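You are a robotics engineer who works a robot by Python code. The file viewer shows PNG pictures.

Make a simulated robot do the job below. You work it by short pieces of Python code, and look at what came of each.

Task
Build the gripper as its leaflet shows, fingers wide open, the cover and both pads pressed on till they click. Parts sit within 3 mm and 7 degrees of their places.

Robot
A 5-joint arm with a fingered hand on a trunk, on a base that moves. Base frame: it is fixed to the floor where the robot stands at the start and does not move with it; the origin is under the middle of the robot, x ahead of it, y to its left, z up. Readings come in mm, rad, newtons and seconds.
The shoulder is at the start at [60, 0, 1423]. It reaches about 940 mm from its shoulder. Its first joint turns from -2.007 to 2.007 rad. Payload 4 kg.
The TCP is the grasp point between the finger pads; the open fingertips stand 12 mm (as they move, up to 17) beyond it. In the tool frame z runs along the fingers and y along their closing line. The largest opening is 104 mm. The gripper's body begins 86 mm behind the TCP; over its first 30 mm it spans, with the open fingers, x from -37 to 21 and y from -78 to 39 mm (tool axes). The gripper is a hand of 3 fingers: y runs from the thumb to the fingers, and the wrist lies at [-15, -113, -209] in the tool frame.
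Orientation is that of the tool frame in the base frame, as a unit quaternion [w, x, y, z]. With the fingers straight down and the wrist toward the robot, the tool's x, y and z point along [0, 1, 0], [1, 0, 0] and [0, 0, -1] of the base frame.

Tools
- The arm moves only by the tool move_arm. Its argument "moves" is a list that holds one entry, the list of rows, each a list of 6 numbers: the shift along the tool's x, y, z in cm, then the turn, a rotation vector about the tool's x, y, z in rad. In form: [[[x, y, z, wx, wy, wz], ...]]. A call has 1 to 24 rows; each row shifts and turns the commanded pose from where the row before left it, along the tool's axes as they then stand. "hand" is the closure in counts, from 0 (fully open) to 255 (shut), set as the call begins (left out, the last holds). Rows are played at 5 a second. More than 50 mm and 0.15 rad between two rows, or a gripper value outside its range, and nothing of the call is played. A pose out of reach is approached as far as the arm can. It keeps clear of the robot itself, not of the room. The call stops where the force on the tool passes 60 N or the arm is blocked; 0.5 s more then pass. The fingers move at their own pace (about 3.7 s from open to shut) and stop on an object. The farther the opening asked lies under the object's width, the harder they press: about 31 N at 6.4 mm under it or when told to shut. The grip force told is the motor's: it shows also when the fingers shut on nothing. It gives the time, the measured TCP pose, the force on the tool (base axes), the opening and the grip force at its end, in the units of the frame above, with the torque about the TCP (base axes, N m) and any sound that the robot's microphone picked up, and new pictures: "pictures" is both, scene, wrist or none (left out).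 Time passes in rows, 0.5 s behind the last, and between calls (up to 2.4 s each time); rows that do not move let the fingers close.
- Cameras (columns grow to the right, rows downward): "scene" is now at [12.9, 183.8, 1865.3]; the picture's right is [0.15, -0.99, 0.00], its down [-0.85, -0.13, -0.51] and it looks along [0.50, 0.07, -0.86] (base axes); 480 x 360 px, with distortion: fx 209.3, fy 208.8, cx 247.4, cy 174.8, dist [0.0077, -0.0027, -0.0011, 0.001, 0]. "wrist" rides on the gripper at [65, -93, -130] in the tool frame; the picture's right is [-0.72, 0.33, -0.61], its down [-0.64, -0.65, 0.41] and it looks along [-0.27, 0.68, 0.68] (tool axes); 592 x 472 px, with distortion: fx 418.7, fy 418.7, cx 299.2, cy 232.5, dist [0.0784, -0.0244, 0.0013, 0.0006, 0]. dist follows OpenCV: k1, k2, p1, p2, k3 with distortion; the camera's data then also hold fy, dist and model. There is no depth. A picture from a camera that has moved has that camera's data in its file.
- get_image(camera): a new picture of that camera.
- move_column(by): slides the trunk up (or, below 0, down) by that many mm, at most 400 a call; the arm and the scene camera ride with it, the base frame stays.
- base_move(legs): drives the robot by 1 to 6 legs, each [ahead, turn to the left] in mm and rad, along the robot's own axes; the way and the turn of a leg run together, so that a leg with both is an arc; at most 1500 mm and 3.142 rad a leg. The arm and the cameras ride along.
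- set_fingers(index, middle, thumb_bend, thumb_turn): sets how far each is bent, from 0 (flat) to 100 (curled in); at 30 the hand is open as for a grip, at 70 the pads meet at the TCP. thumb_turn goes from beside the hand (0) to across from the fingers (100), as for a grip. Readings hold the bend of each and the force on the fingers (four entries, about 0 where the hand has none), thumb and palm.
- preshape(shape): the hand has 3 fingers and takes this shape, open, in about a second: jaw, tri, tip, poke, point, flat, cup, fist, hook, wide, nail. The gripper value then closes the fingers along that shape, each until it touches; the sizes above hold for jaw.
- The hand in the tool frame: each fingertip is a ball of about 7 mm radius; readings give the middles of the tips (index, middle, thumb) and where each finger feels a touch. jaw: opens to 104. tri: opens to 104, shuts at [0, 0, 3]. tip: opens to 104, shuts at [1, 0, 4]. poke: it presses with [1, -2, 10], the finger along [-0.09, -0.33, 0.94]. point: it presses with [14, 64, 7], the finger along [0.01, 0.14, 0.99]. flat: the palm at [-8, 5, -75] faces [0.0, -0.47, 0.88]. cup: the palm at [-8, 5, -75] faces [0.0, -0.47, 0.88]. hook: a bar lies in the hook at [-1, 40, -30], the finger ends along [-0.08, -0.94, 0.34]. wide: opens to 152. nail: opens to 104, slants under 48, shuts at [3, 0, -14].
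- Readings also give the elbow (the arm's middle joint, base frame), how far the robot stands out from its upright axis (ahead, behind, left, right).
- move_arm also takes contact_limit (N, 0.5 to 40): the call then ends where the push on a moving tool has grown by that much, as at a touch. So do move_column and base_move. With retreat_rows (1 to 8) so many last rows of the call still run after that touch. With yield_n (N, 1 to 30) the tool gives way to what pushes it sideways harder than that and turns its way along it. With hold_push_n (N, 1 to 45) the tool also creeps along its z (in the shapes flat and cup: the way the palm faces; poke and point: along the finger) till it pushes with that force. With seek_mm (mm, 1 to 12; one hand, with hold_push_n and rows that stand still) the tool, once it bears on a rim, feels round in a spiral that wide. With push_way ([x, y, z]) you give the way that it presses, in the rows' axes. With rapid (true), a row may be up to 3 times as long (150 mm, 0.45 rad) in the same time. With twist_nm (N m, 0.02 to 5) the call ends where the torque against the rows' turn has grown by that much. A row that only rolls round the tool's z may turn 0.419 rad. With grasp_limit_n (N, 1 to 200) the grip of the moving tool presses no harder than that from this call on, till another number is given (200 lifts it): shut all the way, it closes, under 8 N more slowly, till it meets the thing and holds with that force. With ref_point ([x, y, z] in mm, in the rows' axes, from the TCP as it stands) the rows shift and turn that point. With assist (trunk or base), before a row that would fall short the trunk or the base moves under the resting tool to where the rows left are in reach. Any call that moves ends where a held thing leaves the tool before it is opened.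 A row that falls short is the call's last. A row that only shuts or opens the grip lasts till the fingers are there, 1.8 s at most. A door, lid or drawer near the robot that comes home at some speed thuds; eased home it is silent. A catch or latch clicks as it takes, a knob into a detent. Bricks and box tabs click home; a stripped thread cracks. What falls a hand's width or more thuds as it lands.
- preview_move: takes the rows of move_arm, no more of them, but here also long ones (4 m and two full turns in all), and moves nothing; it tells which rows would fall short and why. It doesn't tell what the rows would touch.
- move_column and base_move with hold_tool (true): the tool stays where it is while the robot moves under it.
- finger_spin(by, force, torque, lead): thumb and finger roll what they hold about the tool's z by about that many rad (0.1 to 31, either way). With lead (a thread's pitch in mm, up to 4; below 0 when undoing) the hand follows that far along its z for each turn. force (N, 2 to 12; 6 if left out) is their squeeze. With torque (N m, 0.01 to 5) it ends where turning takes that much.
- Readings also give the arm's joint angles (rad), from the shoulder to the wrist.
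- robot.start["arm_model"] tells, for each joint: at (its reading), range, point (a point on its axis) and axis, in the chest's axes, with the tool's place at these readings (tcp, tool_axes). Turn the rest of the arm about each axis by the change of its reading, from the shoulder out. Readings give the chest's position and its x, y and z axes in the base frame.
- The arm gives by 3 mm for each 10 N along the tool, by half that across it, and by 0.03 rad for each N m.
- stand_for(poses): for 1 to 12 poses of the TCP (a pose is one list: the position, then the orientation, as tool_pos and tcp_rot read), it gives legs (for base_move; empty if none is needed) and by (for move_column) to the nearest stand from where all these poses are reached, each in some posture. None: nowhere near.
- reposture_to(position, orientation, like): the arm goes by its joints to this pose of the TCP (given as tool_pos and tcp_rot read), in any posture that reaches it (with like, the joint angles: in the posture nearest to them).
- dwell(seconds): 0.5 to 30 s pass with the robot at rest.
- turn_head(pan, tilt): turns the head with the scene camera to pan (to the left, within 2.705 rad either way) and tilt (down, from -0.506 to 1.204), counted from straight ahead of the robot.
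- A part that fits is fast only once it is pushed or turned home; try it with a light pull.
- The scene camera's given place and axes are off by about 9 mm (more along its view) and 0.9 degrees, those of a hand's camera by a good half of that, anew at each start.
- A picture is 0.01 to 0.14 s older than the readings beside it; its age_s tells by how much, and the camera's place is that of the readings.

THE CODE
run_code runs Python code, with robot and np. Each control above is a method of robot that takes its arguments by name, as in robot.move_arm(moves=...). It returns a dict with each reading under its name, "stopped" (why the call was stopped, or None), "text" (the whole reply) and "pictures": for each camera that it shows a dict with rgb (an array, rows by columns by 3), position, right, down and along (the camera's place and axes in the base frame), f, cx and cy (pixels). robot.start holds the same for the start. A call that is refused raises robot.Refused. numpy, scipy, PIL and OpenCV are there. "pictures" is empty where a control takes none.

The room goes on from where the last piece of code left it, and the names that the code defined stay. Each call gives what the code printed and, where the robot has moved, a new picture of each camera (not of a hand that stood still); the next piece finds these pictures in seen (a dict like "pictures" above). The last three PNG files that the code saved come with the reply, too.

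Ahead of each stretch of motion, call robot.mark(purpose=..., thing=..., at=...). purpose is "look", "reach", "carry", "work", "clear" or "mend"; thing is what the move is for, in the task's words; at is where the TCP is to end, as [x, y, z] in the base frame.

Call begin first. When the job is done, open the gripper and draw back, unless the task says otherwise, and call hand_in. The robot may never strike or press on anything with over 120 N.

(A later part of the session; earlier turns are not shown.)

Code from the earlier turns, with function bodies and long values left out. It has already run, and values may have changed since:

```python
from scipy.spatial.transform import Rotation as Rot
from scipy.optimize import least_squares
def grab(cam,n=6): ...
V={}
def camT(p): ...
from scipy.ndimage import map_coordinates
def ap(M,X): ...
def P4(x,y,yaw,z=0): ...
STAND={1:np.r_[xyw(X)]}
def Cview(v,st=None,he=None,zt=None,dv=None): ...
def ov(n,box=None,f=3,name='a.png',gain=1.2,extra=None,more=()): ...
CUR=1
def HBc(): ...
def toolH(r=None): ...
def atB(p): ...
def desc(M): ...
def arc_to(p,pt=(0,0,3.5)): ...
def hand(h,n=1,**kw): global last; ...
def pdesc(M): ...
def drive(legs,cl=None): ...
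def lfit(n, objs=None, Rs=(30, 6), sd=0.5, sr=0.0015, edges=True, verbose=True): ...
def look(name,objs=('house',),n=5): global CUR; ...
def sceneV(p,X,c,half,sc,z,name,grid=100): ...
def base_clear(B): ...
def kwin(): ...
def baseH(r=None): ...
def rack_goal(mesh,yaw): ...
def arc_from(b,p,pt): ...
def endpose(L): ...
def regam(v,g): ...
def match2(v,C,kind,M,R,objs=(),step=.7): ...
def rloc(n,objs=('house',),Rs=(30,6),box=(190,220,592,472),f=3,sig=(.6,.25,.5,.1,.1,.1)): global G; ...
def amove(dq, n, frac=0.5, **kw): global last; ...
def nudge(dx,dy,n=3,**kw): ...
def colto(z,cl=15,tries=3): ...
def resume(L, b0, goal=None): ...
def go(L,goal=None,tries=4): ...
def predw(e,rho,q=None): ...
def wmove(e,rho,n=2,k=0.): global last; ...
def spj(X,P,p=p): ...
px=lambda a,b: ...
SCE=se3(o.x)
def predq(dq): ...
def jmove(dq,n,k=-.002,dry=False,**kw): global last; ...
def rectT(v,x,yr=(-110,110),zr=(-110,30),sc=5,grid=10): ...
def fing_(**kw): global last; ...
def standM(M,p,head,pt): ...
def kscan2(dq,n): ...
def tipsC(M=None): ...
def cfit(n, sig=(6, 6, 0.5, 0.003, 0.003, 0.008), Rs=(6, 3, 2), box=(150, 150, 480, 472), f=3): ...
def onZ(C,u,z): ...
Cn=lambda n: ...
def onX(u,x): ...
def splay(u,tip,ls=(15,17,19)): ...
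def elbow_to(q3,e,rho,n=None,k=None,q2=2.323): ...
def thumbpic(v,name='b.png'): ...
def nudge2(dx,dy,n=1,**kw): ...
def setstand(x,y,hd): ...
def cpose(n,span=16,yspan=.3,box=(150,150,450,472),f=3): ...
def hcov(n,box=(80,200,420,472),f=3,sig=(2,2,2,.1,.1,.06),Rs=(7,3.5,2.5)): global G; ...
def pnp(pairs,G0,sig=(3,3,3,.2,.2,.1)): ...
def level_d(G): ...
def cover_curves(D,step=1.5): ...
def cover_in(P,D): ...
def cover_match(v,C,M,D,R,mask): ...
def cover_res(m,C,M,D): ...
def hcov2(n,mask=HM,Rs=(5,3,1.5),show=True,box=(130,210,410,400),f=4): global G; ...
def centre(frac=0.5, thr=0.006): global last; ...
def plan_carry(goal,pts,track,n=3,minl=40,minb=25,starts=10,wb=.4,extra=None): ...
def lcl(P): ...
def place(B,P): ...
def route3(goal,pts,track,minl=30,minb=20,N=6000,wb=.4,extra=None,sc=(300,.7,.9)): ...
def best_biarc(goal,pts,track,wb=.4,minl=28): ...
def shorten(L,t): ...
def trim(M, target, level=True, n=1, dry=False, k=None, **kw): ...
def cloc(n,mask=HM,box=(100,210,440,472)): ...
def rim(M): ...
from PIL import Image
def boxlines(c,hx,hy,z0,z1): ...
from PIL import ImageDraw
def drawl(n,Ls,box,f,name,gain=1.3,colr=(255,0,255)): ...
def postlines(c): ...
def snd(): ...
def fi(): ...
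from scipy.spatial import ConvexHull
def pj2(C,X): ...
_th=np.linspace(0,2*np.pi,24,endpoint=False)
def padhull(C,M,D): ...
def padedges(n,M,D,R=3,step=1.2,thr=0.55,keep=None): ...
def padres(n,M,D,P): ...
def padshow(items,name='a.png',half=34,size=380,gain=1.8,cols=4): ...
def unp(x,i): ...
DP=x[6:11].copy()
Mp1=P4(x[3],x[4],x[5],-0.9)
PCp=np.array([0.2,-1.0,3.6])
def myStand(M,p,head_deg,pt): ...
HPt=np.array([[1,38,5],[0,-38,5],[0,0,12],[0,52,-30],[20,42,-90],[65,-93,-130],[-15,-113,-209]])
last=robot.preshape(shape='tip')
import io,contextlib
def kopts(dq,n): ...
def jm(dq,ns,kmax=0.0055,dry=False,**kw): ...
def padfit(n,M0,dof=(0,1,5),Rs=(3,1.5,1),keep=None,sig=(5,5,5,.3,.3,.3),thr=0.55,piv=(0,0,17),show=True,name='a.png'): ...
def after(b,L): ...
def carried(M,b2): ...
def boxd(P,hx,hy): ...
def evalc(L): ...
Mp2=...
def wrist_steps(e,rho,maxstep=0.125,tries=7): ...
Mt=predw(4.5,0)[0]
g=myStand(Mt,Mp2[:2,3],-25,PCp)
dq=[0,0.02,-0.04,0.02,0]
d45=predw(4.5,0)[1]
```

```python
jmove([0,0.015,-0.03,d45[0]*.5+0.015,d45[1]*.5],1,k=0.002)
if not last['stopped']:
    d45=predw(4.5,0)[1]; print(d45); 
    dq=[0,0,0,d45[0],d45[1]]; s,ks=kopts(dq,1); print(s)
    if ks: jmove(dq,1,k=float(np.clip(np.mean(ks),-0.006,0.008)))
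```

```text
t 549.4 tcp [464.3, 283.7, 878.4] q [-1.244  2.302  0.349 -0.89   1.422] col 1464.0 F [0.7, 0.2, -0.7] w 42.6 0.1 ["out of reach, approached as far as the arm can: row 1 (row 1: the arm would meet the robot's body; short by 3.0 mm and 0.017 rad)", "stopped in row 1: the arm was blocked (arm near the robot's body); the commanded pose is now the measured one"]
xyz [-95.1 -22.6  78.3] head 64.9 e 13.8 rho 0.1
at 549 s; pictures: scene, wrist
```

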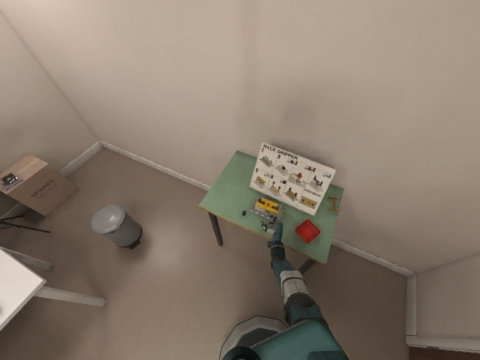

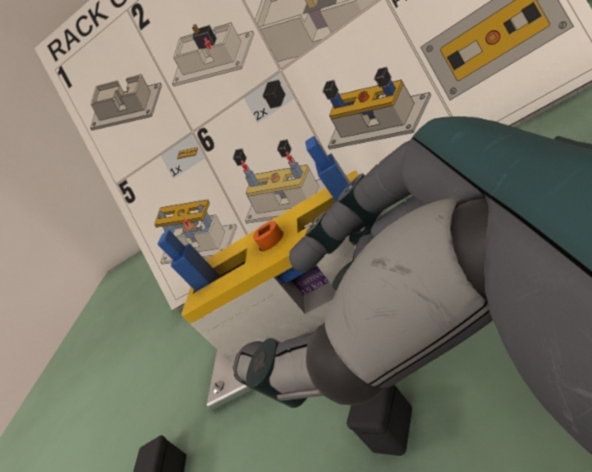

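```python
jmove([0,0.024,-0.048,0.024,0],1,k=0.)
print(kwin())
d45=predw(4.5,0)[1]
for f_,ns in ((0.33,(1,)),(0.5,(1,)),(1,(2,3,4,6,8))):
    print(f_); jm([0,0,0,d45[0]*f_,d45[1]*f_],ns,dry=True,kmax=0.012)
```

```text
t 549.7 tcp [464.3, 283.7, 878.1] q [-1.244  2.302  0.351 -0.89   1.422] col 1464.0 F [0.1, 0.2, -0.2] w 42.6 0.1 []
xyz [-95.6 -22.8  77.3] head 64.9 e 13.9 rho 0.1
q2 2.302 win (np.float64(-0.004), np.float64(0.006))
(np.float64(-0.003999999999999969), np.float64(0.00600000000000004))
0.33
1 ........ooooOooooo.......
choice (0.0002, 1, 0.0)
0.5
1 ........ooooOooooo.......
choice (0.0002, 1, 0.0)
1
2 ...........oOooooo.......
3 ..........ooO............
4 ........oooo|............
6 ...ooo..oooo|............
8 oooooooooo.oOoo..........
choice (0.0004, 2, 0.0)
at 550 s; pictures: scene, wrist
```

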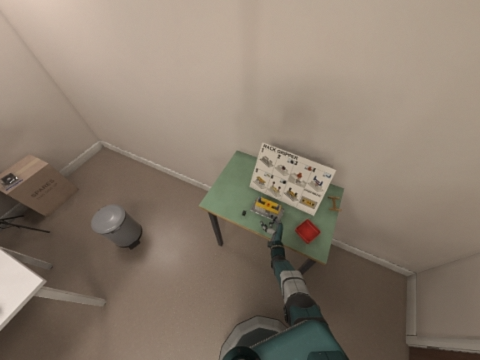

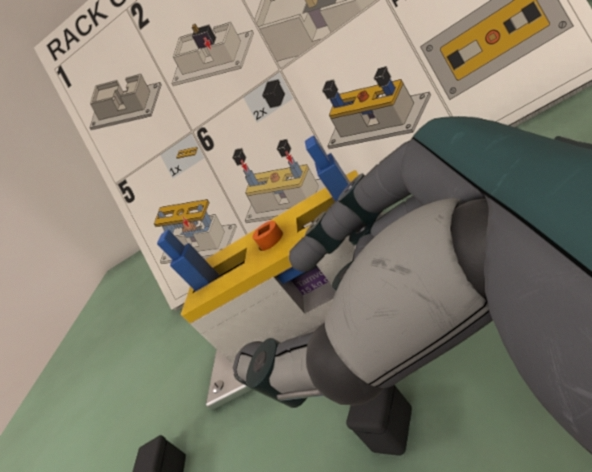

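```python
jmove([0,0,0,d45[0],d45[1]],2,k=0.002)
```

```text
t 550.3 tcp [462.7, 283.4, 888.1] q [-1.244  2.293  0.372 -0.934  1.449] col 1464.0 F [0.1, -0.3, 0.5] w 42.6 0.1 ["out of reach, approached as far as the arm can: row 1 (row 1: the arm would meet the robot's body; short by 8.0 mm and 0.035 rad)"]
xyz [-95.6 -23.1  85.4] head 64.6 e 11.5 rho -0.0
at 550 s; pictures: scene, wrist
```

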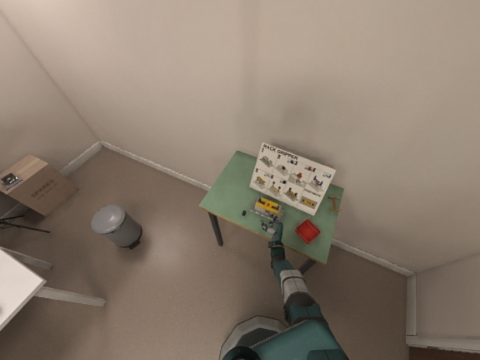

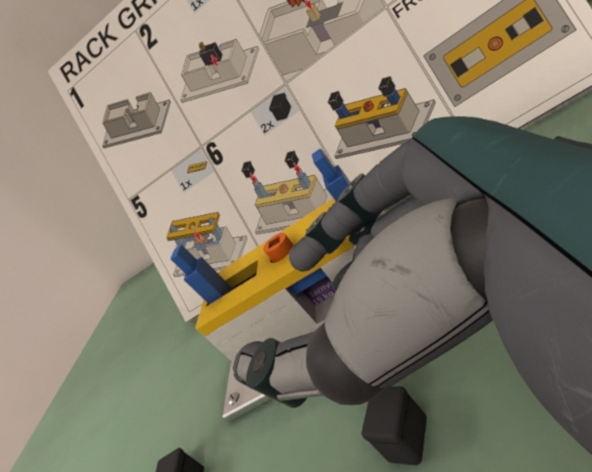

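```python
Mt=predw(4.5,0)[0]
g=myStand(Mt,Mp2[:2,3],-25,PCp)
L=route3(g,HPt,(0,0,0)); L=np.array(L).tolist()
L[-1]=[L[-1][0]*0.35,L[-1][1]*0.35]
g1=after(baseH(),L); print(L,g1)
robot.mark(purpose="reach", thing="pad", at=list(map(float,atB([-113,-27,17]))))
go(L,g1)
look('v145',('house',)); lfit('v145',Rs=(40,8))
print(baseH(),g1)
```

```text
1185 [[-0.0, -0.442], [-589.003, -0.885], [-412.79, -0.229]] slack 9 via [[-96.0, -23.0], [-47.0, -165.0], [-30.0, -314.0], [-135.0, -315.0], [-230.0, -272.0], [-179.0, -145.0], [-114.0, -26.0]]
1185 [[-0.0, -0.442], [-588.99, -0.885], [-412.801, -0.229]] slack 9 via [[-96.0, -23.0], [-47.0, -165.0], [-30.0, -314.0], [-135.0, -315.0], [-230.0, -272.0], [-179.0, -145.0], [-114.0, -26.0]]
[[-6.404738688630474e-06, -0.44212056285305434], [-589.0028569379992, -0.884868683929902], [-144.4765466905053, -0.08014705946803806]] [-582.911  375.387   -2.179]
q2 2.293 win (np.float64(0.004), np.float64(0.016))
t 550.8 tcp [462.9, 283.9, 888.2] q [-1.244  2.3    0.354 -0.927  1.449] col 1464.0 F [0.3, 0.6, -0.3] w 42.6 0.1 []
t 556.9 tcp [452.4, 118.2, 887.2] q [-1.244  2.311  0.333 -0.916  1.447] col 1465.6 F [0.6, 0.2, 0.3] w 42.6 0.0 []
  base want [-582.776  375.43    -2.179] odom [-592.811  376.568   -2.134] xyz [-180.  -164.6   87.6] head -13.4 e 11.4 rho 0.1
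no leaflet
[-592.811  376.568   -2.134] [-582.911  375.387   -2.179]
at 557 s; pictures: scene, wrist
```

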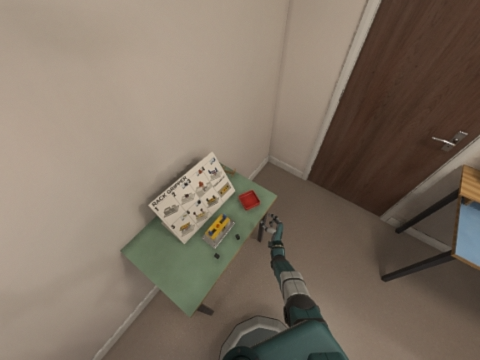

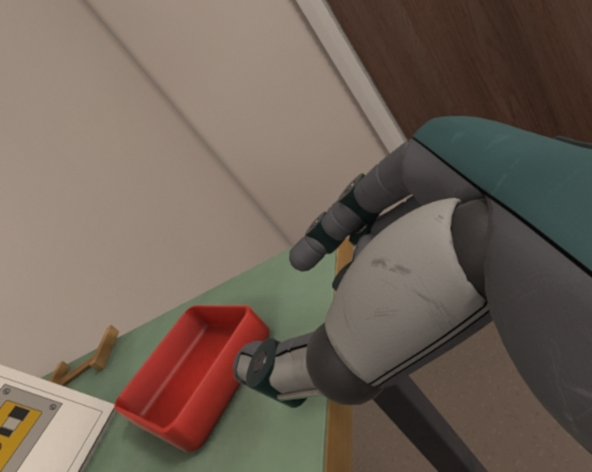

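```python
tb=[np.array([[-147,y,-0.9] for y in np.linspace(-377,-130,8)]),np.array([[x_,-377,-0.9] for x_ in np.linspace(-147,343,8)]),np.array([[30,-228,28],[-18,-308,28],[-93,-263,28],[-47,-181,28],[30,-228,28]]),np.array([[88.8+0.046*y,y,0] for y in (-263,-180)])]
drawl('v145',tb,(0,200,592,472),2,'a.png')
print(kwin())
d45=predw(4.5,0)[1]; print(d45)
for f_,ns in ((0.5,(1,)),(1,(1,2,3,4))):
    print(f_); jm([0,0,0,d45[0]*f_,d45[1]*f_],ns,dry=True,kmax=0.012)
```

```text
q2 2.311 win (np.float64(-0.004), np.float64(0.004))
(np.float64(-0.003999999999999969), np.float64(0.004000000000000038))
[-0.095  0.076]
0.5
1 ......ooooooOooooo.......
choice (0.0002, 1, 0.0)
1
1 ............Oooooooo.....
2 .........oooOoooo........
3 .........oooOooo.........
4 ...oooooooooO............
choice (0.0004, 2, 0.0)
at 557 s; pictures: scene, wrist, a.png
```

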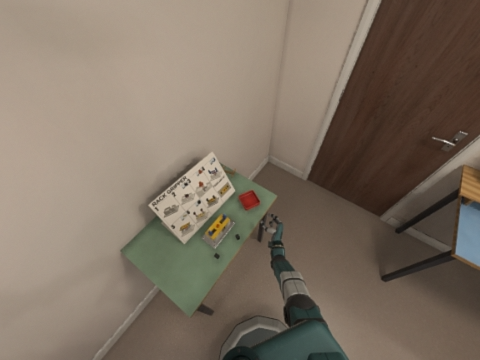

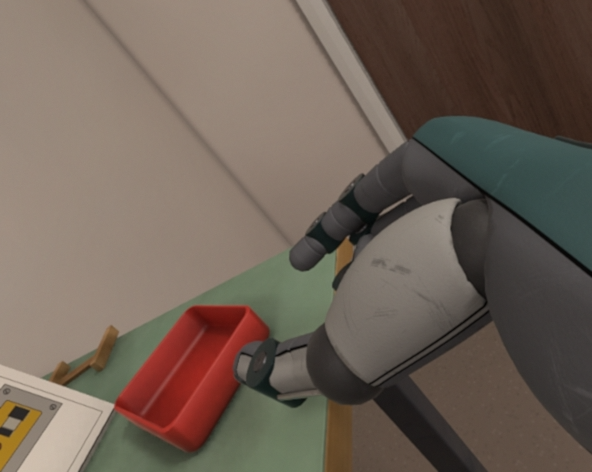

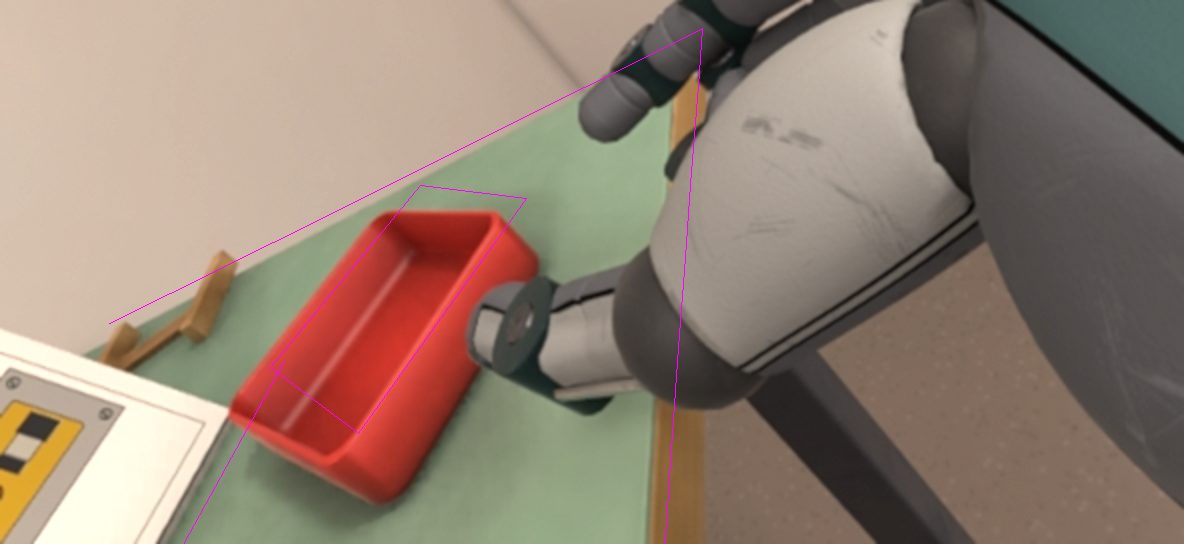

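```python
u_=lambda a,b:(a/2-.5,200+b/2-.5)
prs=[((-18,-308,28),u_(383,211)),((-93,-263,28),u_(503,212)),((-47,-181,28),u_(330,468)),((30,-228,28),u_(227,412)),((76.7,-263,0),u_(232,412))]
st0=STAND[CUR].copy() if np.isscalar(CUR) else None
print(CUR,st0)
C0=Cview(V['v145'])
def rs(x):
    X=P4(-180,-165,0)@P4(*x)@P4(180,165,0); C=X@C0
    r=[(pj2(C,np.array([p],float))[0]-u) for p,u in prs]
    e=[onZ(C,np.array([u_(*u)]),-0.9).ravel()[0]+147 for u in ((672,110),(648,540))]
    return np.r_[np.concatenate(r),e,x[2]/0.01]
s=least_squares(rs,[0,0,0],x_scale=[1,1,.002]); print(s.x,s.fun.round(1))
Mn=P4(-180,-165,0)@P4(*s.x)@P4(180,165,0)@toolH(); print(desc(Mn))
setstand(Mn[0,3],Mn[1,3],np.degrees(np.arctan2(Mn[1,2],Mn[0,2]))); print(desc(toolH()),baseH())
Mt=predw(4.5,0)[0]; g=myStand(Mt,Mp2[:2,3],-25,PCp); print(g)
print(arc_to(Mp2[:2,3],PCp)); best_biarc(g,HPt,(0,0,0))
```

```text
193 [-637.957  -63.092   -0.474]
Traceback (most recent call last):
  File "code396", line 11, in <module>
    s=least_squares(rs,[0,0,0],x_scale=[1,1,.002]); print(s.x,s.fun.round(1))
  File "code396", line 9, in rs
    e=[onZ(C,np.array([u_(*u)]),-0.9).ravel()[0]+147 for u in ((672,110),(648,540))]
       ~~~^^^^^^^^^^^^^^^^^^^^^^^^^^^
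  File "code280", line 3, in onZ
    o=least_squares(lambda x:pj(C,[x[0],x[1],z])[0]-u,C[:2,3]+150*C[:2,2]);return o.x
ValueError: `f0` passed has more than 1 dimension.
at 557 s; pictures: none, as the robot has not moved
```

```python
def rs(x):
    X=P4(-180,-165,0)@P4(*x)@P4(180,165,0); C=X@C0
    r=[(pj2(C,np.array([p],float))[0]-u) for p,u in prs]
    e=[onZ(C,np.array(u_(*u)),-0.9).ravel()[0]+147 for u in ((672,110),(648,540))]
    return np.r_[np.concatenate(r),e,x[2]/0.01]
s=least_squares(rs,[0,0,0],x_scale=[1,1,.002],diff_step=1e-3); print(s.x,s.fun.round(1))
Mn=P4(-180,-165,0)@P4(*s.x)@P4(180,165,0)@toolH(); print(desc(Mn))
setstand(Mn[0,3],Mn[1,3],np.degrees(np.arctan2(Mn[1,2],Mn[0,2]))); print(desc(toolH()),baseH())
Mt=predw(4.5,0)[0]; g=myStand(Mt,Mp2[:2,3],-25,PCp); print(g)
print(arc_to(Mp2[:2,3],PCp)); best_biarc(g,HPt,(0,0,0))
```

```text
[-5.699 -0.103 -0.073] [ 2.   3.  -3.3  5.8  0.6  1.1  3.6 -0.6  7.5 -2.7 -4.9  0.8 -7.3]
xyz [-185.6 -164.8   87.6] head -17.6 e 11.4 rho 0.1
xyz [-185.6 -164.8   87.6] head -17.7 e 11.4 rho 0.1 [-557.529  405.38    -2.208]
[-414.797  584.638   -2.328]
arc [-245.077   -0.147] final head -26.100034640998928
[array([-245.077,   -0.147])]
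[[-78.603, 0.008], [-150.732, -0.128]] leaf 201 via [-135.  -98.   88.] base 43
at 557 s; pictures: none, as the robot has not moved
```

```python
p=V['v145']['s']
sceneV(p,HBc()@camT(p)@SCE,(0,0),480,1.2,0,'a.png')
st1=STAND[CUR].copy(); STAND[CUR]=st0.copy()
sceneV(p,HBc()@camT(p)@SCE,(0,0),480,1.2,0,'b.png')
```

```text
Traceback (most recent call last):
  File "code398", line 2, in <module>
    sceneV(p,HBc()@camT(p)@SCE,(0,0),480,1.2,0,'a.png')
                   ~~~~^^^
  File "code37", line 7, in camT
    u,_,vt=np.linalg.svd(Rc(p));return T(u@vt,p['position'])
                         ~~^^^
  File "code2", line 7, in Rc
    def Rc(p): return np.array([p['right'],p['down'],p['along']]).T
                                ~^^^^^^^^^
TypeError: 'NoneType' object is not subscriptable
at 557 s; pictures: none, as the robot has not moved
```

```python
p=grab('scene',4)
st1=STAND[CUR].copy()
sceneV(p,HBc()@camT(p)@SCE,(0,0),480,1.2,0,'a.png')
STAND[CUR]=st0.copy()
sceneV(p,HBc()@camT(p)@SCE,(0,0),480,1.2,0,'b.png'); print(st0,st1)
```

```text
Traceback (most recent call last):
  File "code399", line 3, in <module>
    sceneV(p,HBc()@camT(p)@SCE,(0,0),480,1.2,0,'a.png')
    ~~~~~~^^^^^^^^^^^^^^^^^^^^^^^^^^^^^^^^^^^^^^^^^^^^^
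  File "code199", line 3, in sceneV
    p=dict(p);p.update(position=X[:3,3],right=X[:3,0],down=X[:3,1],along=X[:3,2]);rect(p,z,np.array(c,float),0,half,sc,grid,name,1.4)
                                                                                  ~~~~^^^^^^^^^^^^^^^^^^^^^^^^^^^^^^^^^^^^^^^^^^^^^^^
  File "code4", line 9, in rect
    H=int(2*half[0]*sc);W=int(2*half[1]*sc)
            ~~~~^^^
TypeError: 'int' object is not subscriptable
at 557 s; pictures: none, as the robot has not moved
```

```python
sceneV(p,HBc()@camT(p)@SCE,(50,0),(330,450),1.3,0,'a.png')
STAND[CUR]=st0.copy()
sceneV(p,HBc()@camT(p)@SCE,(50,0),(330,450),1.3,0,'b.png'); print(st0,st1)
```

```text
[-637.957  -63.092   -0.474] [-634.912  -29.765   -0.548]
at 557 s; pictures: a.png, b.png
```

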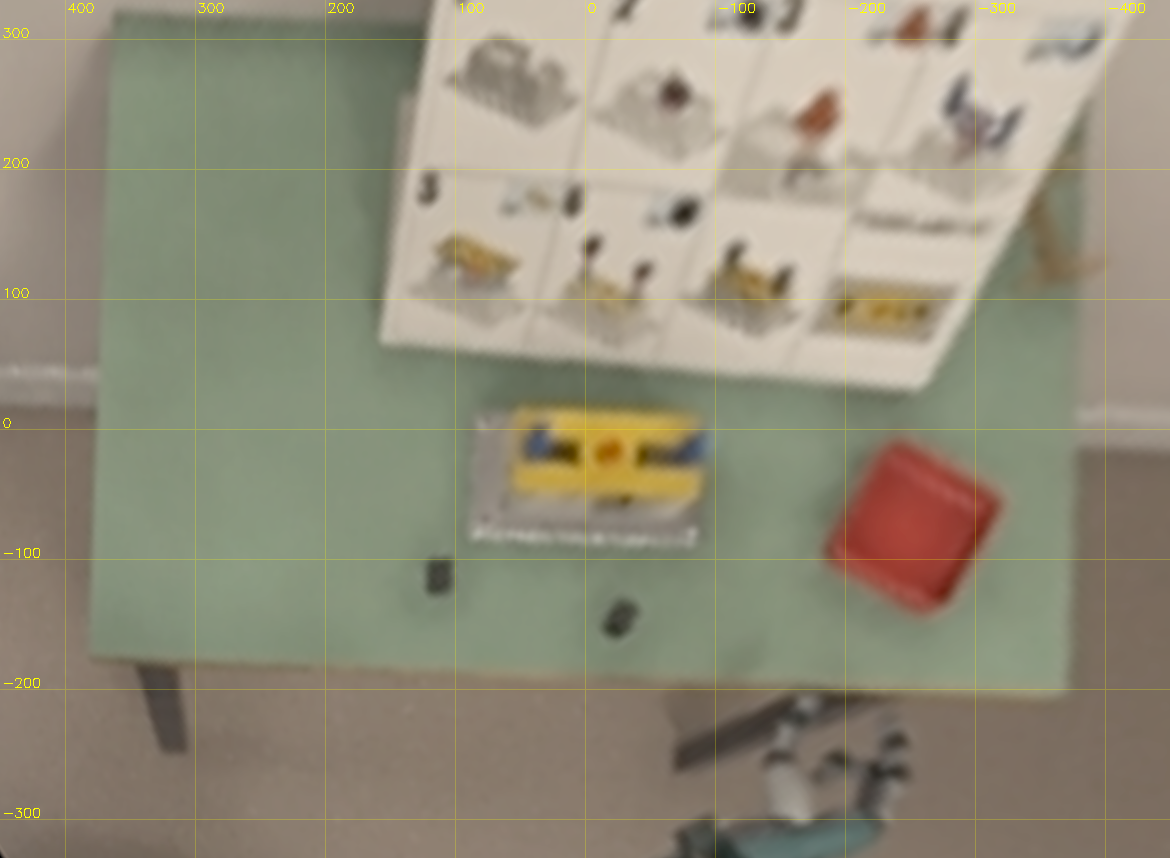

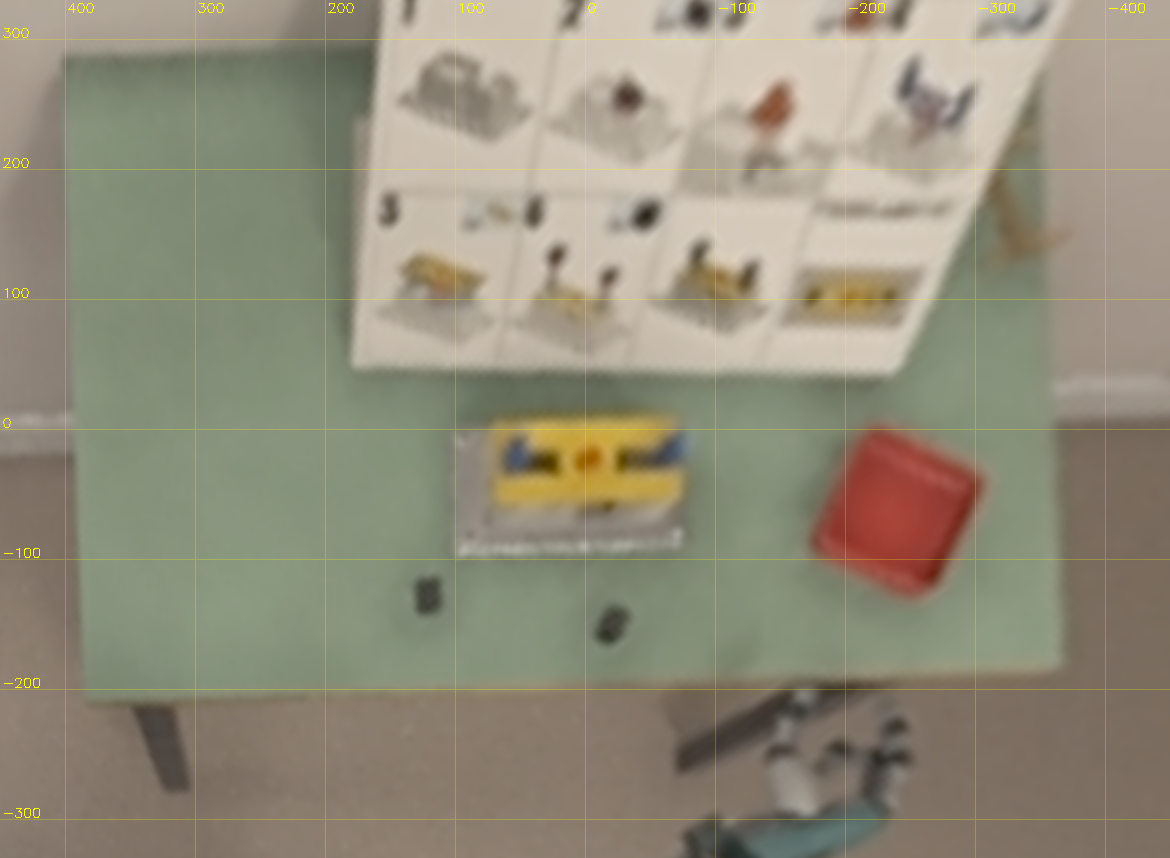

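```python
s=least_squares(lambda x:rs([x[0],x[1],-0.037])[:-1],[-5.,1.],diff_step=1e-3); print(s.x)
Mn=P4(-180,-165,0)@P4(*s.x,-0.037)@P4(180,165,0)@toolH()
setstand(Mn[0,3],Mn[1,3],np.degrees(np.arctan2(Mn[1,2],Mn[0,2]))); print(desc(toolH()),baseH())
d45=predw(4.5,0)[1]
jmove([0,0,0,d45[0],d45[1]],1,k=0.004)
Mt=predw(4.5,0)[0]; g=myStand(Mt,Mp2[:2,3],-25,PCp); print(g)
print(arc_to(Mp2[:2,3],PCp)); best_biarc(g,HPt,(0,0,0))
```

```text
[-8.353 -6.268]
xyz [-188.3 -170.9   87.6] head -15.6 e 11.4 rho 0.1 [-580.576  385.392   -2.172]
t 557.6 tcp [453.5, 118.8, 912.0] q [-1.244  2.299  0.36  -1.019  1.525] col 1465.0 F [-0.2, -0.2, -0.4] w 42.6 0.1 []
xyz [-189.2 -170.7  110.4] head -16.1 e 4.8 rho -0.3
[-413.959  583.725   -2.328]
arc [-234.189   -0.117] final head -22.837687020378137
[array([-234.189,   -0.117])]
[[-166.647, -0.146], [-91.448, -0.009]] leaf 213 via [-171.  -92.  110.] base 42
at 558 s; pictures: scene, wrist
```

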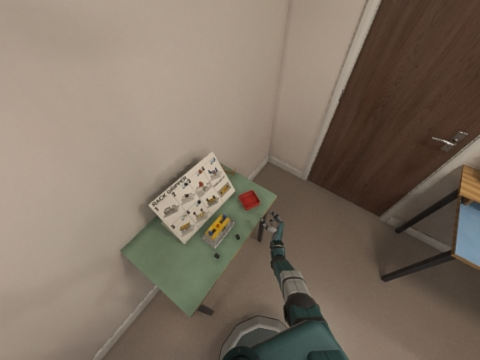

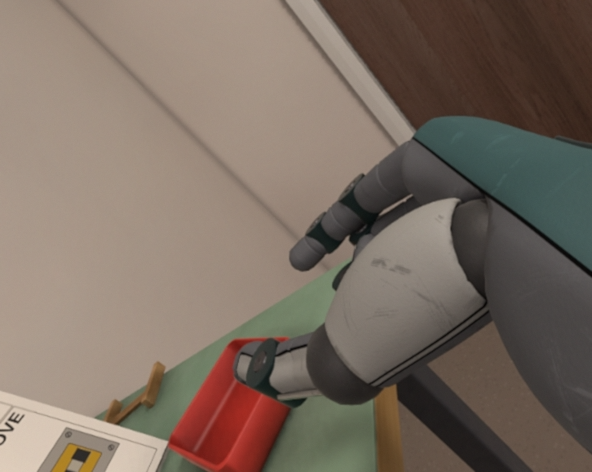

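```python
colto(last['chest position'][2]-60,6)
L=arc_to(Mp2[:2,3],PCp); L=[[L[0][0]*0.75,L[0][1]*0.75]]
drive(L)
look('v146',('house',)); lfit('v146',Rs=(40,8))
print(baseH())
ov('v146',None,2,'a.png')
```

```text
q2 2.299 win (np.float64(-0.008), np.float64(0.0))
t 562.3 tcp [452.7, 118.1, 853.1] q [-1.246  2.313  0.332 -1.011  1.525] col 1405.9 F [0.4, 0.1, -0.2] w 42.6 0.0 []
arc [-235.481   -0.121] final head -22.93610152812411
q2 2.313 win (np.float64(-0.01), np.float64(-0.002))
t 563.9 tcp [449.8, 236.7, 851.8] q [-1.244  2.314  0.33  -1.009  1.525] col 1405.3 F [-1.4, -0.7, -0.4] w 42.6 0.0 []
  base want [-474.284  527.947   -2.263] odom [-477.249  523.721   -2.259] xyz [-135.1  -65.7   51.2] head -21.1 e 4.5 rho -0.2
v146 leaf 19 0.04 [('house', 21, 0.43)] dv [ 0.2 -0.  -0. ] xyz [-134.9  -64.2   51.3] head -21.2 e 4.5 rho -0.2 shift [ 0.2  1.5 -1.4]
[-476.177  525.668   -2.261]
at 564 s; pictures: scene, wrist, a.png
```

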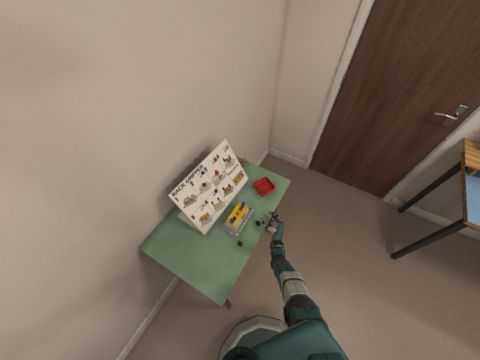

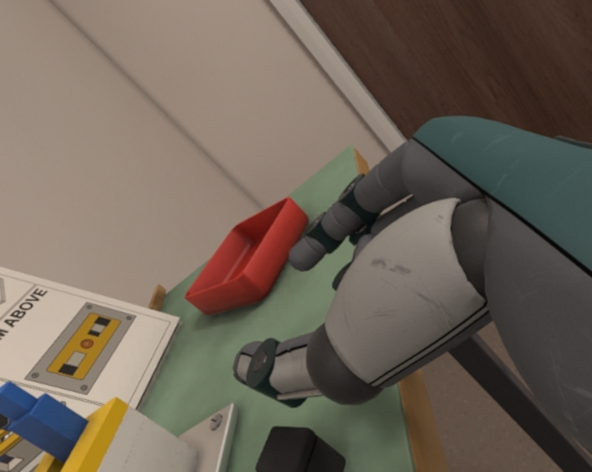

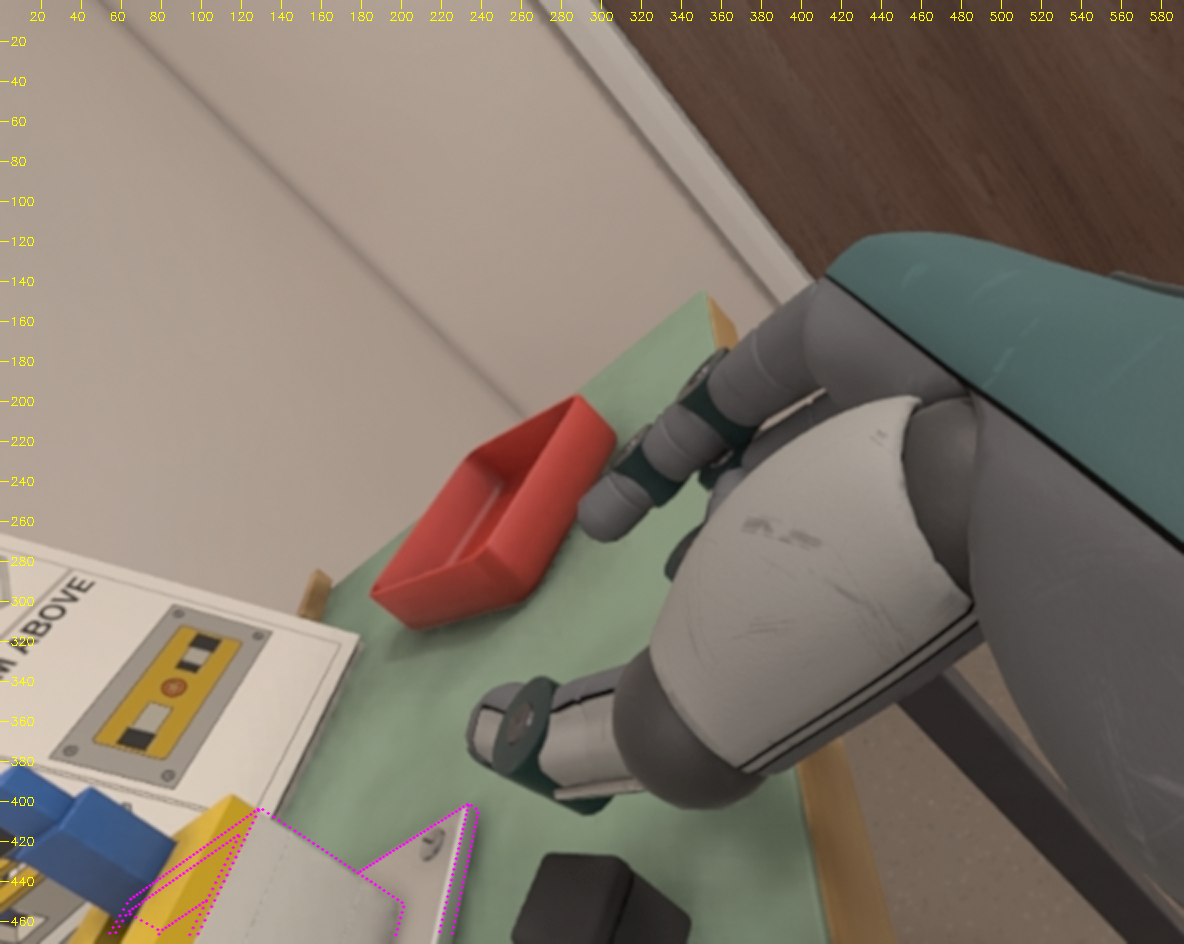

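```python
Mq=padfit('v146',Mp2,show=False)
L=arc_to(Mq[:2,3],PCp)
drive([list(L[0])])
look('v147',('house',)); lfit('v147',Rs=(15,5))
print(ap(toolH(),PCp[None]))
Mq=padfit('v147',Mp2)
```

```text
v146 118 0.12 +- [0.05 0.05 0.32] xyz [-110.   -26.    -0.9] tilt(x,y) [0. 0.] yaw -26.2
arc [-67.756  -0.038] final head -23.374098006935764
q2 2.314 win (np.float64(-0.004), np.float64(0.004))
t 565.2 tcp [448.5, 283.6, 854.0] q [-1.244  2.311  0.335 -1.011  1.525] col 1405.9 F [0.2, 0.3, 0.0] w 42.6 0.0 []
  base want [-432.064  577.091   -2.299] odom [-430.991  579.41    -2.298] xyz [-112.6  -23.8   52.5] head -23.3 e 4.5 rho -0.1
v147 leaf 27 0.02 [('house', 84, 0.37)] dv [-0.3  0.   0. ] xyz [-112.3  -23.9   52.2] head -23.4 e 4.6 rho -0.1 shift [ 0.3 -0.2 -1.6]
[[-108.573  -24.448   52.418]]
v147 16 0.26 +- [0.17 0.31 2.14] xyz [-110.   -29.1   -0.9] tilt(x,y) [0. 0.] yaw -26.6
at 565 s; pictures: scene, wrist, a.png
```

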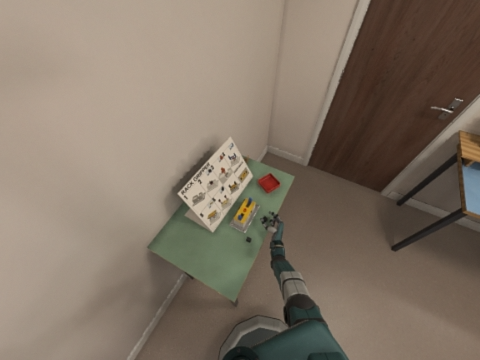

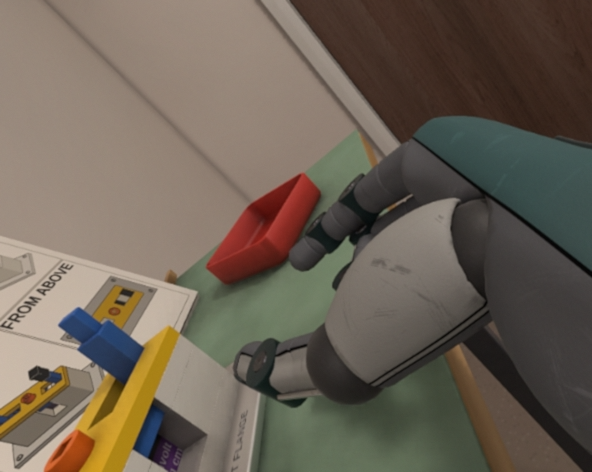

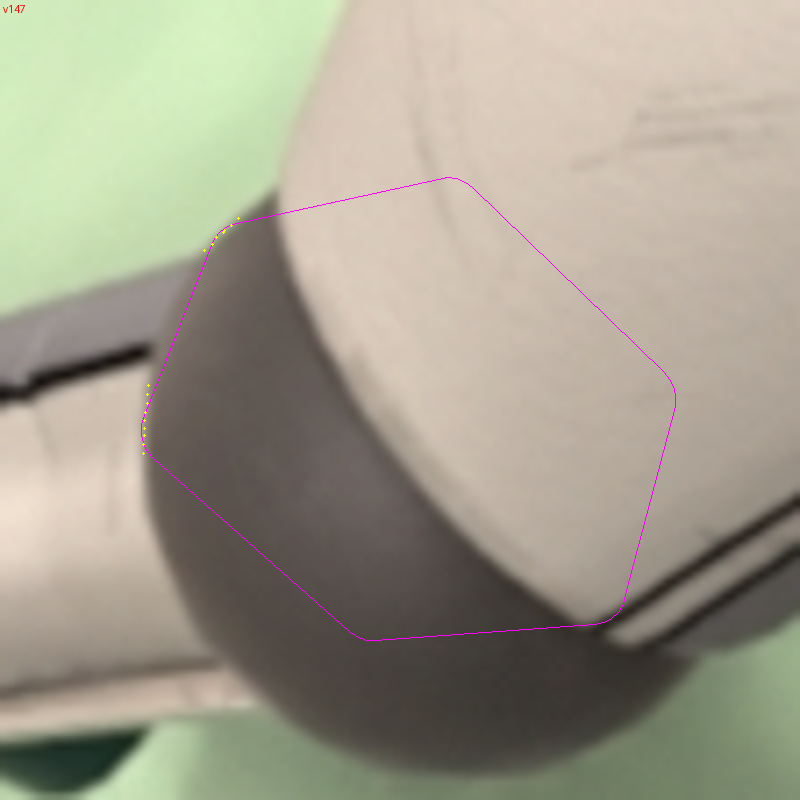

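```python
colto(last['chest position'][2]-(52.2-17.3),2.5)
fi()
look('v148',('house',)); lfit('v148',Rs=(10,4))
print(ap(toolH(),PCp[None]))
Mq=padfit('v148',P4(-110,-27,np.radians(-25.5),-0.9),keep=lambda p:p[1]<338)
```

```text
q2 2.311 win (np.float64(0.0), np.float64(0.008))
t 567.9 tcp [450.0, 283.0, 818.3] q [-1.246  2.313  0.333 -1.011  1.525] col 1370.4 F [-0.3, 0.1, 0.5] w 42.6 0.0 []
['ft_force: [-0.3, 0.1, 0.5]', 'wrist_torque: [0.02, 0.01, 0.0]', 'bend: [53.0, 93.0, 53.0, 100.0]', 'finger forces: [0.0, 0.1, 0.0, 0.0, 0.1, 0.0]', 'fingertips: [[-0.9, 27.9, 3.7], [-9.2, -4.2, -46.9], [0.7, -29.4, 3.2]]']
v148 leaf 12 0.04 [('house', 67, 0.35)] dv [ 0.5 -0.  -0. ] xyz [-111.7  -24.7   16.9] head -23.4 e 4.5 rho -0.1 shift [-0.3 -2.3 -2.1]
[[-107.963  -25.192   16.223]]
v148 103 0.23 +- [0.07 0.1  0.76] xyz [-109.6  -23.7   -0.9] tilt(x,y) [0. 0.] yaw -27.7
at 568 s; pictures: scene, wrist, a.png
```

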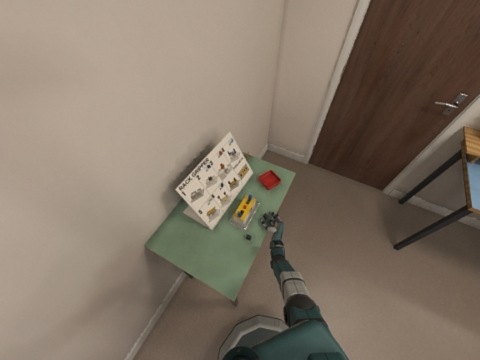

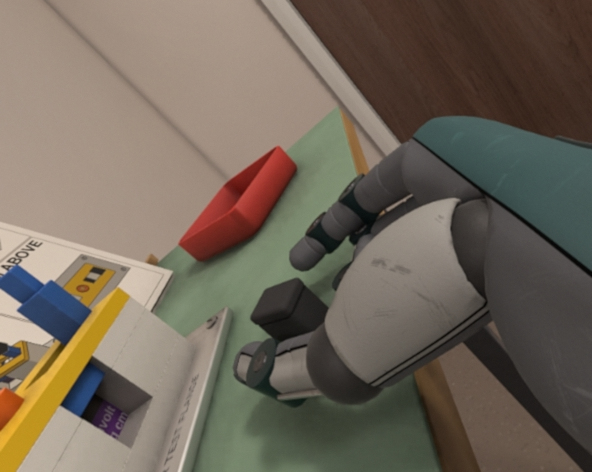

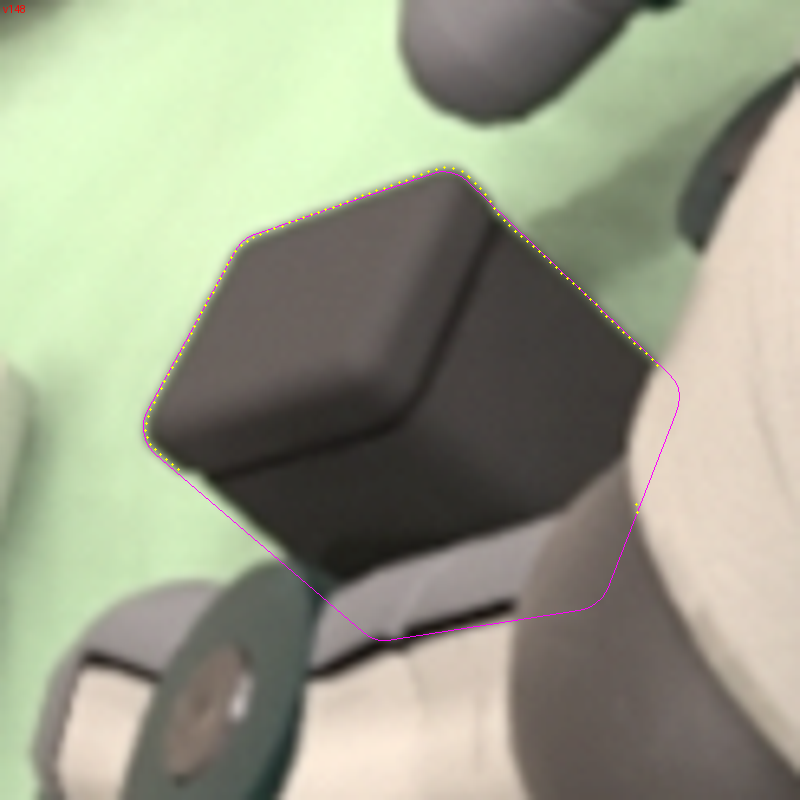

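```python
def rbhull(C,M,a,b,z0,z1,r):
    cs=ap(M,np.array([[sx*(a-r),sy*(b-r),z] for sx in(-1,1) for sy in(-1,1) for z in (z0+r,z1-r)]))
    d=cs-C[:3,3]; d/=np.linalg.norm(d,axis=1)[:,None]; e1=np.cross(d,[0,0,1.]); e1/=np.linalg.norm(e1,axis=1)[:,None]; e2=np.cross(d,e1)
    P=cs[:,None]+r*(np.cos(_th)[None,:,None]*e1[:,None]+np.sin(_th)[None,:,None]*e2[:,None])
    U=pj2(C,P.reshape(-1,3)); hl=ConvexHull(U); return U[hl.vertices],hl.equations
def pad2h(C,M,D):
    a,b,h,r,ab,bb,rb,hc=D[:8]
    return rbhull(C,M,a,b,h-hc,h,r),rbhull(C,M,ab,bb,0,h-hc+rb,rb)
def pad2res(C,M,D,P):
    return np.minimum(*[(P@E[:,:2].T+E[:,2]).max(1) for U,E in pad2h(C,M,D)])
def pad2show(items,name='a.png',size=500,gain=1.8,cols=3):
    ims=[]
    for n,M,D,P in items:
        C=Cview(V[n]); hs=pad2h(C,M,D); U=np.vstack([h[0] for h in hs]); c=(U.min(0)+U.max(0))/2; hf=(U.max(0)-U.min(0)).max()*0.65
        box=(int(c[0]-hf),int(c[1]-hf),int(c[0]-hf)+int(2*hf),int(c[1]-hf)+int(2*hf)); f=size/int(2*hf)
        im=Image.fromarray(np.clip(V[n]['w']['rgb'].astype(float)*gain,0,255).astype(np.uint8)).crop(box).resize((size,size),Image.BICUBIC); d=ImageDraw.Draw(im)
        tr=lambda u:((u[0]+.5-box[0])*f,(u[1]+.5-box[1])*f)
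        for U,E in hs: d.line([tr(u) for u in np.vstack([U,U[:1]])],fill=(255,0,255))
        if P is not None:
            for p in P: x,y=tr(p); d.ellipse([x-1,y-1,x+1,y+1],fill=(255,255,0))
        d.text((3,3),n,fill=(255,0,0)); ims.append(im)
    cols=min(cols,len(ims)); W=Image.new('RGB',(cols*size,((len(ims)+cols-1)//cols)*size))
    for i,im in enumerate(ims): W.paste(im,((i%cols)*size,(i//cols)*size))
    W.save(name)
def greenout(n,M,P):
    U,E=padhull(Cview(V[n]),M,DP); N=E[np.argmax(P@E[:,:2].T+E[:,2],1),:2]; Q=P+3*N
    im=V[n]['w']['rgb'].astype(float); c=np.array([map_coordinates(im[...,k],[Q[:,1],Q[:,0]],order=1) for k in range(3)]).T
    Q=P-3*N; ci=map_coordinates(im.mean(2),[Q[:,1],Q[:,0]],order=1)
    return P[(c[:,1]>c[:,0]*1.04)&(ci<72)]
groups={'A':(P4(35.4,-146.8,np.radians(-30),-0.9),['v141','v122','v44','v46','v22','v88']),'B':(P4(-110,-27,np.radians(-25.5),-0.9),['v144','v146','v148']),'C':(Mp1,['v65','v63','v1','v60','v143'])}
obs=[]
for gk,(M0,ns) in groups.items():
    for n in ns:
        with contextlib.redirect_stdout(io.StringIO()): M=padfit(n,M0,Rs=(4,2,1.2),show=False)
        P=greenout(n,M,padedges(n,M,DP,2.0,step=1.0)); obs.append((gk,n,P))
x0=np.r_[[v for k in 'ABC' for v in (*groups[k][0][:2,3],np.arctan2(groups[k][0][1,0],groups[k][0][0,0]))],-0.9, 11.53,8.85,24,2.1,11.2,8.5,1.5,5.5, np.zeros(2*len(obs))]
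def unp2(x,i):
    gk,n,P=obs[i]; j='ABC'.index(gk)*3; C=Cview(V[n]); M=P4(*x[j:j+3],x[9]); M[:3,3]+=C[:3,:2]@x[18+2*i:20+2*i]; return C,M,x[10:18],P
def res(x): return np.concatenate([pad2res(*unp2(x,i))/0.5 for i in range(len(obs))]+[np.repeat(x[18:]/0.5/3,9),[(x[17]-5.5)/0.5]])
s=least_squares(res,x0,loss='soft_l1',f_scale=0.7); x=s.x
print(np.round(x[:9].reshape(3,3)*[1,1,57.3],1),x[9].round(2),x[10:18].round(2),np.median(np.abs(s.fun))*0.5)
print([(o[1],np.round(x[18+2*i:20+2*i],1).tolist()) for i,o in enumerate(obs)])
pad2show([(obs[i][1],*unp2(x,i)[1:]) for i in (0,6,7,8,9,13)])
```

```text
[[  36.  -146.2  -29.8]
 [-108.4  -27.7  -26.1]
 [ -81.1  112.1    4.9]] -2.71 [11.93  8.92 24.52  2.16 11.65  8.89  2.65  5.79] 0.09165442801531754
[('v141', [0.1, -0.4]), ('v122', [-0.1, -0.1]), ('v44', [-0.3, -0.0]), ('v46', [-0.8, 0.3]), ('v22', [-0.8, 0.2]), ('v88', [-0.9, 0.5]), ('v144', [0.1, 0.3]), ('v146', [0.3, 0.2]), ('v148', [-0.1, 0.7]), ('v65', [-0.3, 0.2]), ('v63', [-0.2, 0.3]), ('v1', [-0.2, 0.2]), ('v60', [0.1, 0.3]), ('v143', [0.1, 0.5])]
at 568 s; pictures: a.png
```

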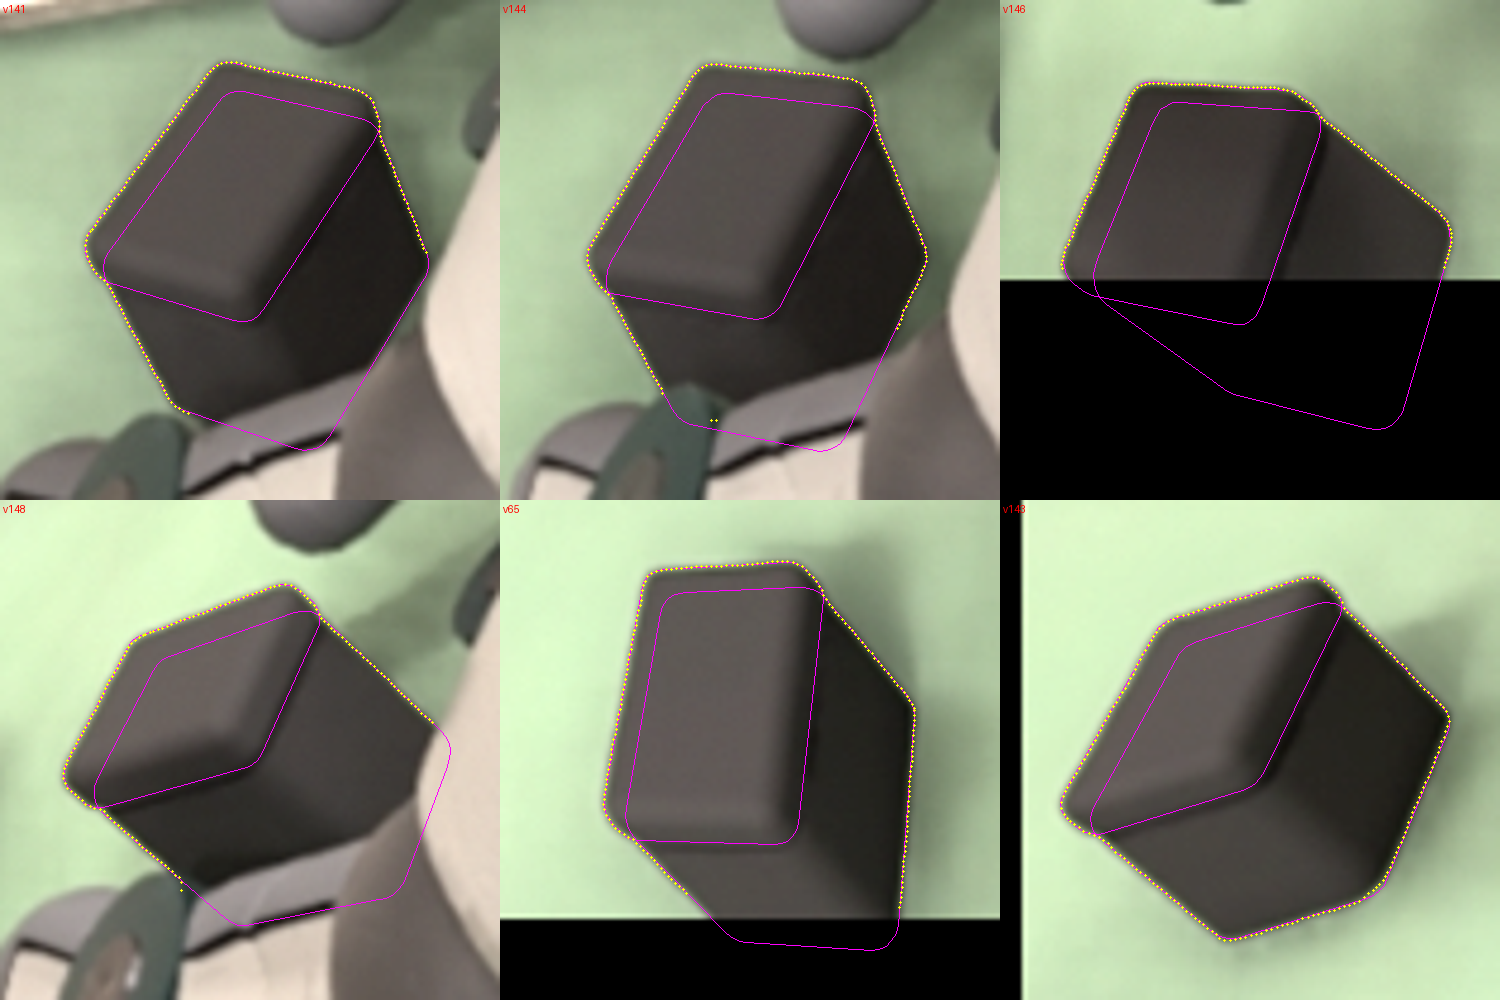

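```python
DQ=x[10:18].copy(); ZP=x[9]; Mp2=P4(*x[3:6],ZP); Mp1=P4(*x[6:9],ZP); DP=np.array([11.8,8.9,24.5,2.3,0])
def padfit2(n,M0,dof=(0,1,5),Rs=(3,1.5,1),keep=None,sig=(5,5,5,.3,.3,.3),thr=0.55,piv=(0,0,19),show=True,name='a.png',green=False):
    x=np.zeros(len(dof)); pv_=ap(M0,np.array([piv],float))[0]; C=Cview(V[n])
    def MM(x):
        d=np.zeros(6); d[list(dof)]=x; R=Rot.from_rotvec(d[3:]).as_matrix(); X=np.eye(4); X[:3,:3]=R; X[:3,3]=pv_-R@pv_+d[:3]; return X@M0
    for R in Rs:
        P=padedges(n,MM(x),DP,R,keep=keep,thr=thr,step=1.0)
        if green: P=greenout(n,MM(x),P)
        s=least_squares(lambda x:np.r_[np.arcsinh(pad2res(C,MM(x),DQ,P)/0.15)*0.3,x/np.array(sig)[list(dof)]],x,x_scale=np.array([1,1,1,.05,.05,.05])[list(dof)]); x=s.x
    sd=np.sqrt(np.diag(np.linalg.inv(s.jac.T@s.jac))); sd=np.array([v if d<3 else np.degrees(v) for v,d in zip(sd,dof)])
    M=MM(x); print(n,len(P),np.median(np.abs(pad2res(C,M,DQ,P))).round(2),'+-',sd.round(2),pdesc(M))
    if show: pad2show([(n,M,DQ,P)],name=name,size=800)
    return M
Ma=padfit2('v148',Mp2,keep=lambda p:p[1]<338,show=False,green=True)
hand(255,1,grasp_limit_n=12); fi()
look('v149',('house',)); lfit('v149',Rs=(6,3))
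Mb=padfit2('v149',P4(-107.5,-25.5,np.radians(-24),ZP),keep=lambda p:p[1]<320)
```

```text
v148 138 0.11 +- [0.06 0.09 0.39] xyz [-108.3  -26.5   -2.7] tilt(x,y) [0. 0.] yaw -27.3
t 569.8 tcp [449.9, 283.0, 818.4] q [-1.246  2.313  0.333 -1.011  1.525] col 1370.5 F [-1.0, -0.5, 0.1] w 12.6 11.6 ['mean force: [0.07, -0.38, 0.0]', 'touch: [[1.2, 5.6, 3.1], -, [0.1, -12.3, 3.0]]']
   [[2.2, 11.6, 3.7], [-9.0, -4.1, -51.7], [0.1, -17.1, 3.4]] [11.5, 0.1, 0.0, 0.0, 11.5, 0.0]
['ft_force: [-1.0, -0.5, 0.1]', 'wrist_torque: [-0.01, 0.04, -0.03]', 'bend: [67.0, 96.0, 63.0, 100.0]', 'finger forces: [11.5, 0.1, 0.0, 0.0, 11.5, 0.0]', 'fingertips: [[2.2, 11.6, 3.7], [-9.0, -4.1, -51.7], [0.1, -17.1, 3.4]]', 'touch: [[1.2, 5.6, 3.1], -, [0.1, -12.3, 3.0]]']
no leaflet
v149 69 0.17 +- [0.1  0.12 0.88] xyz [-107.1  -27.1   -2.7] tilt(x,y) [0. 0.] yaw -23.4
at 570 s; pictures: scene, wrist, a.png
```

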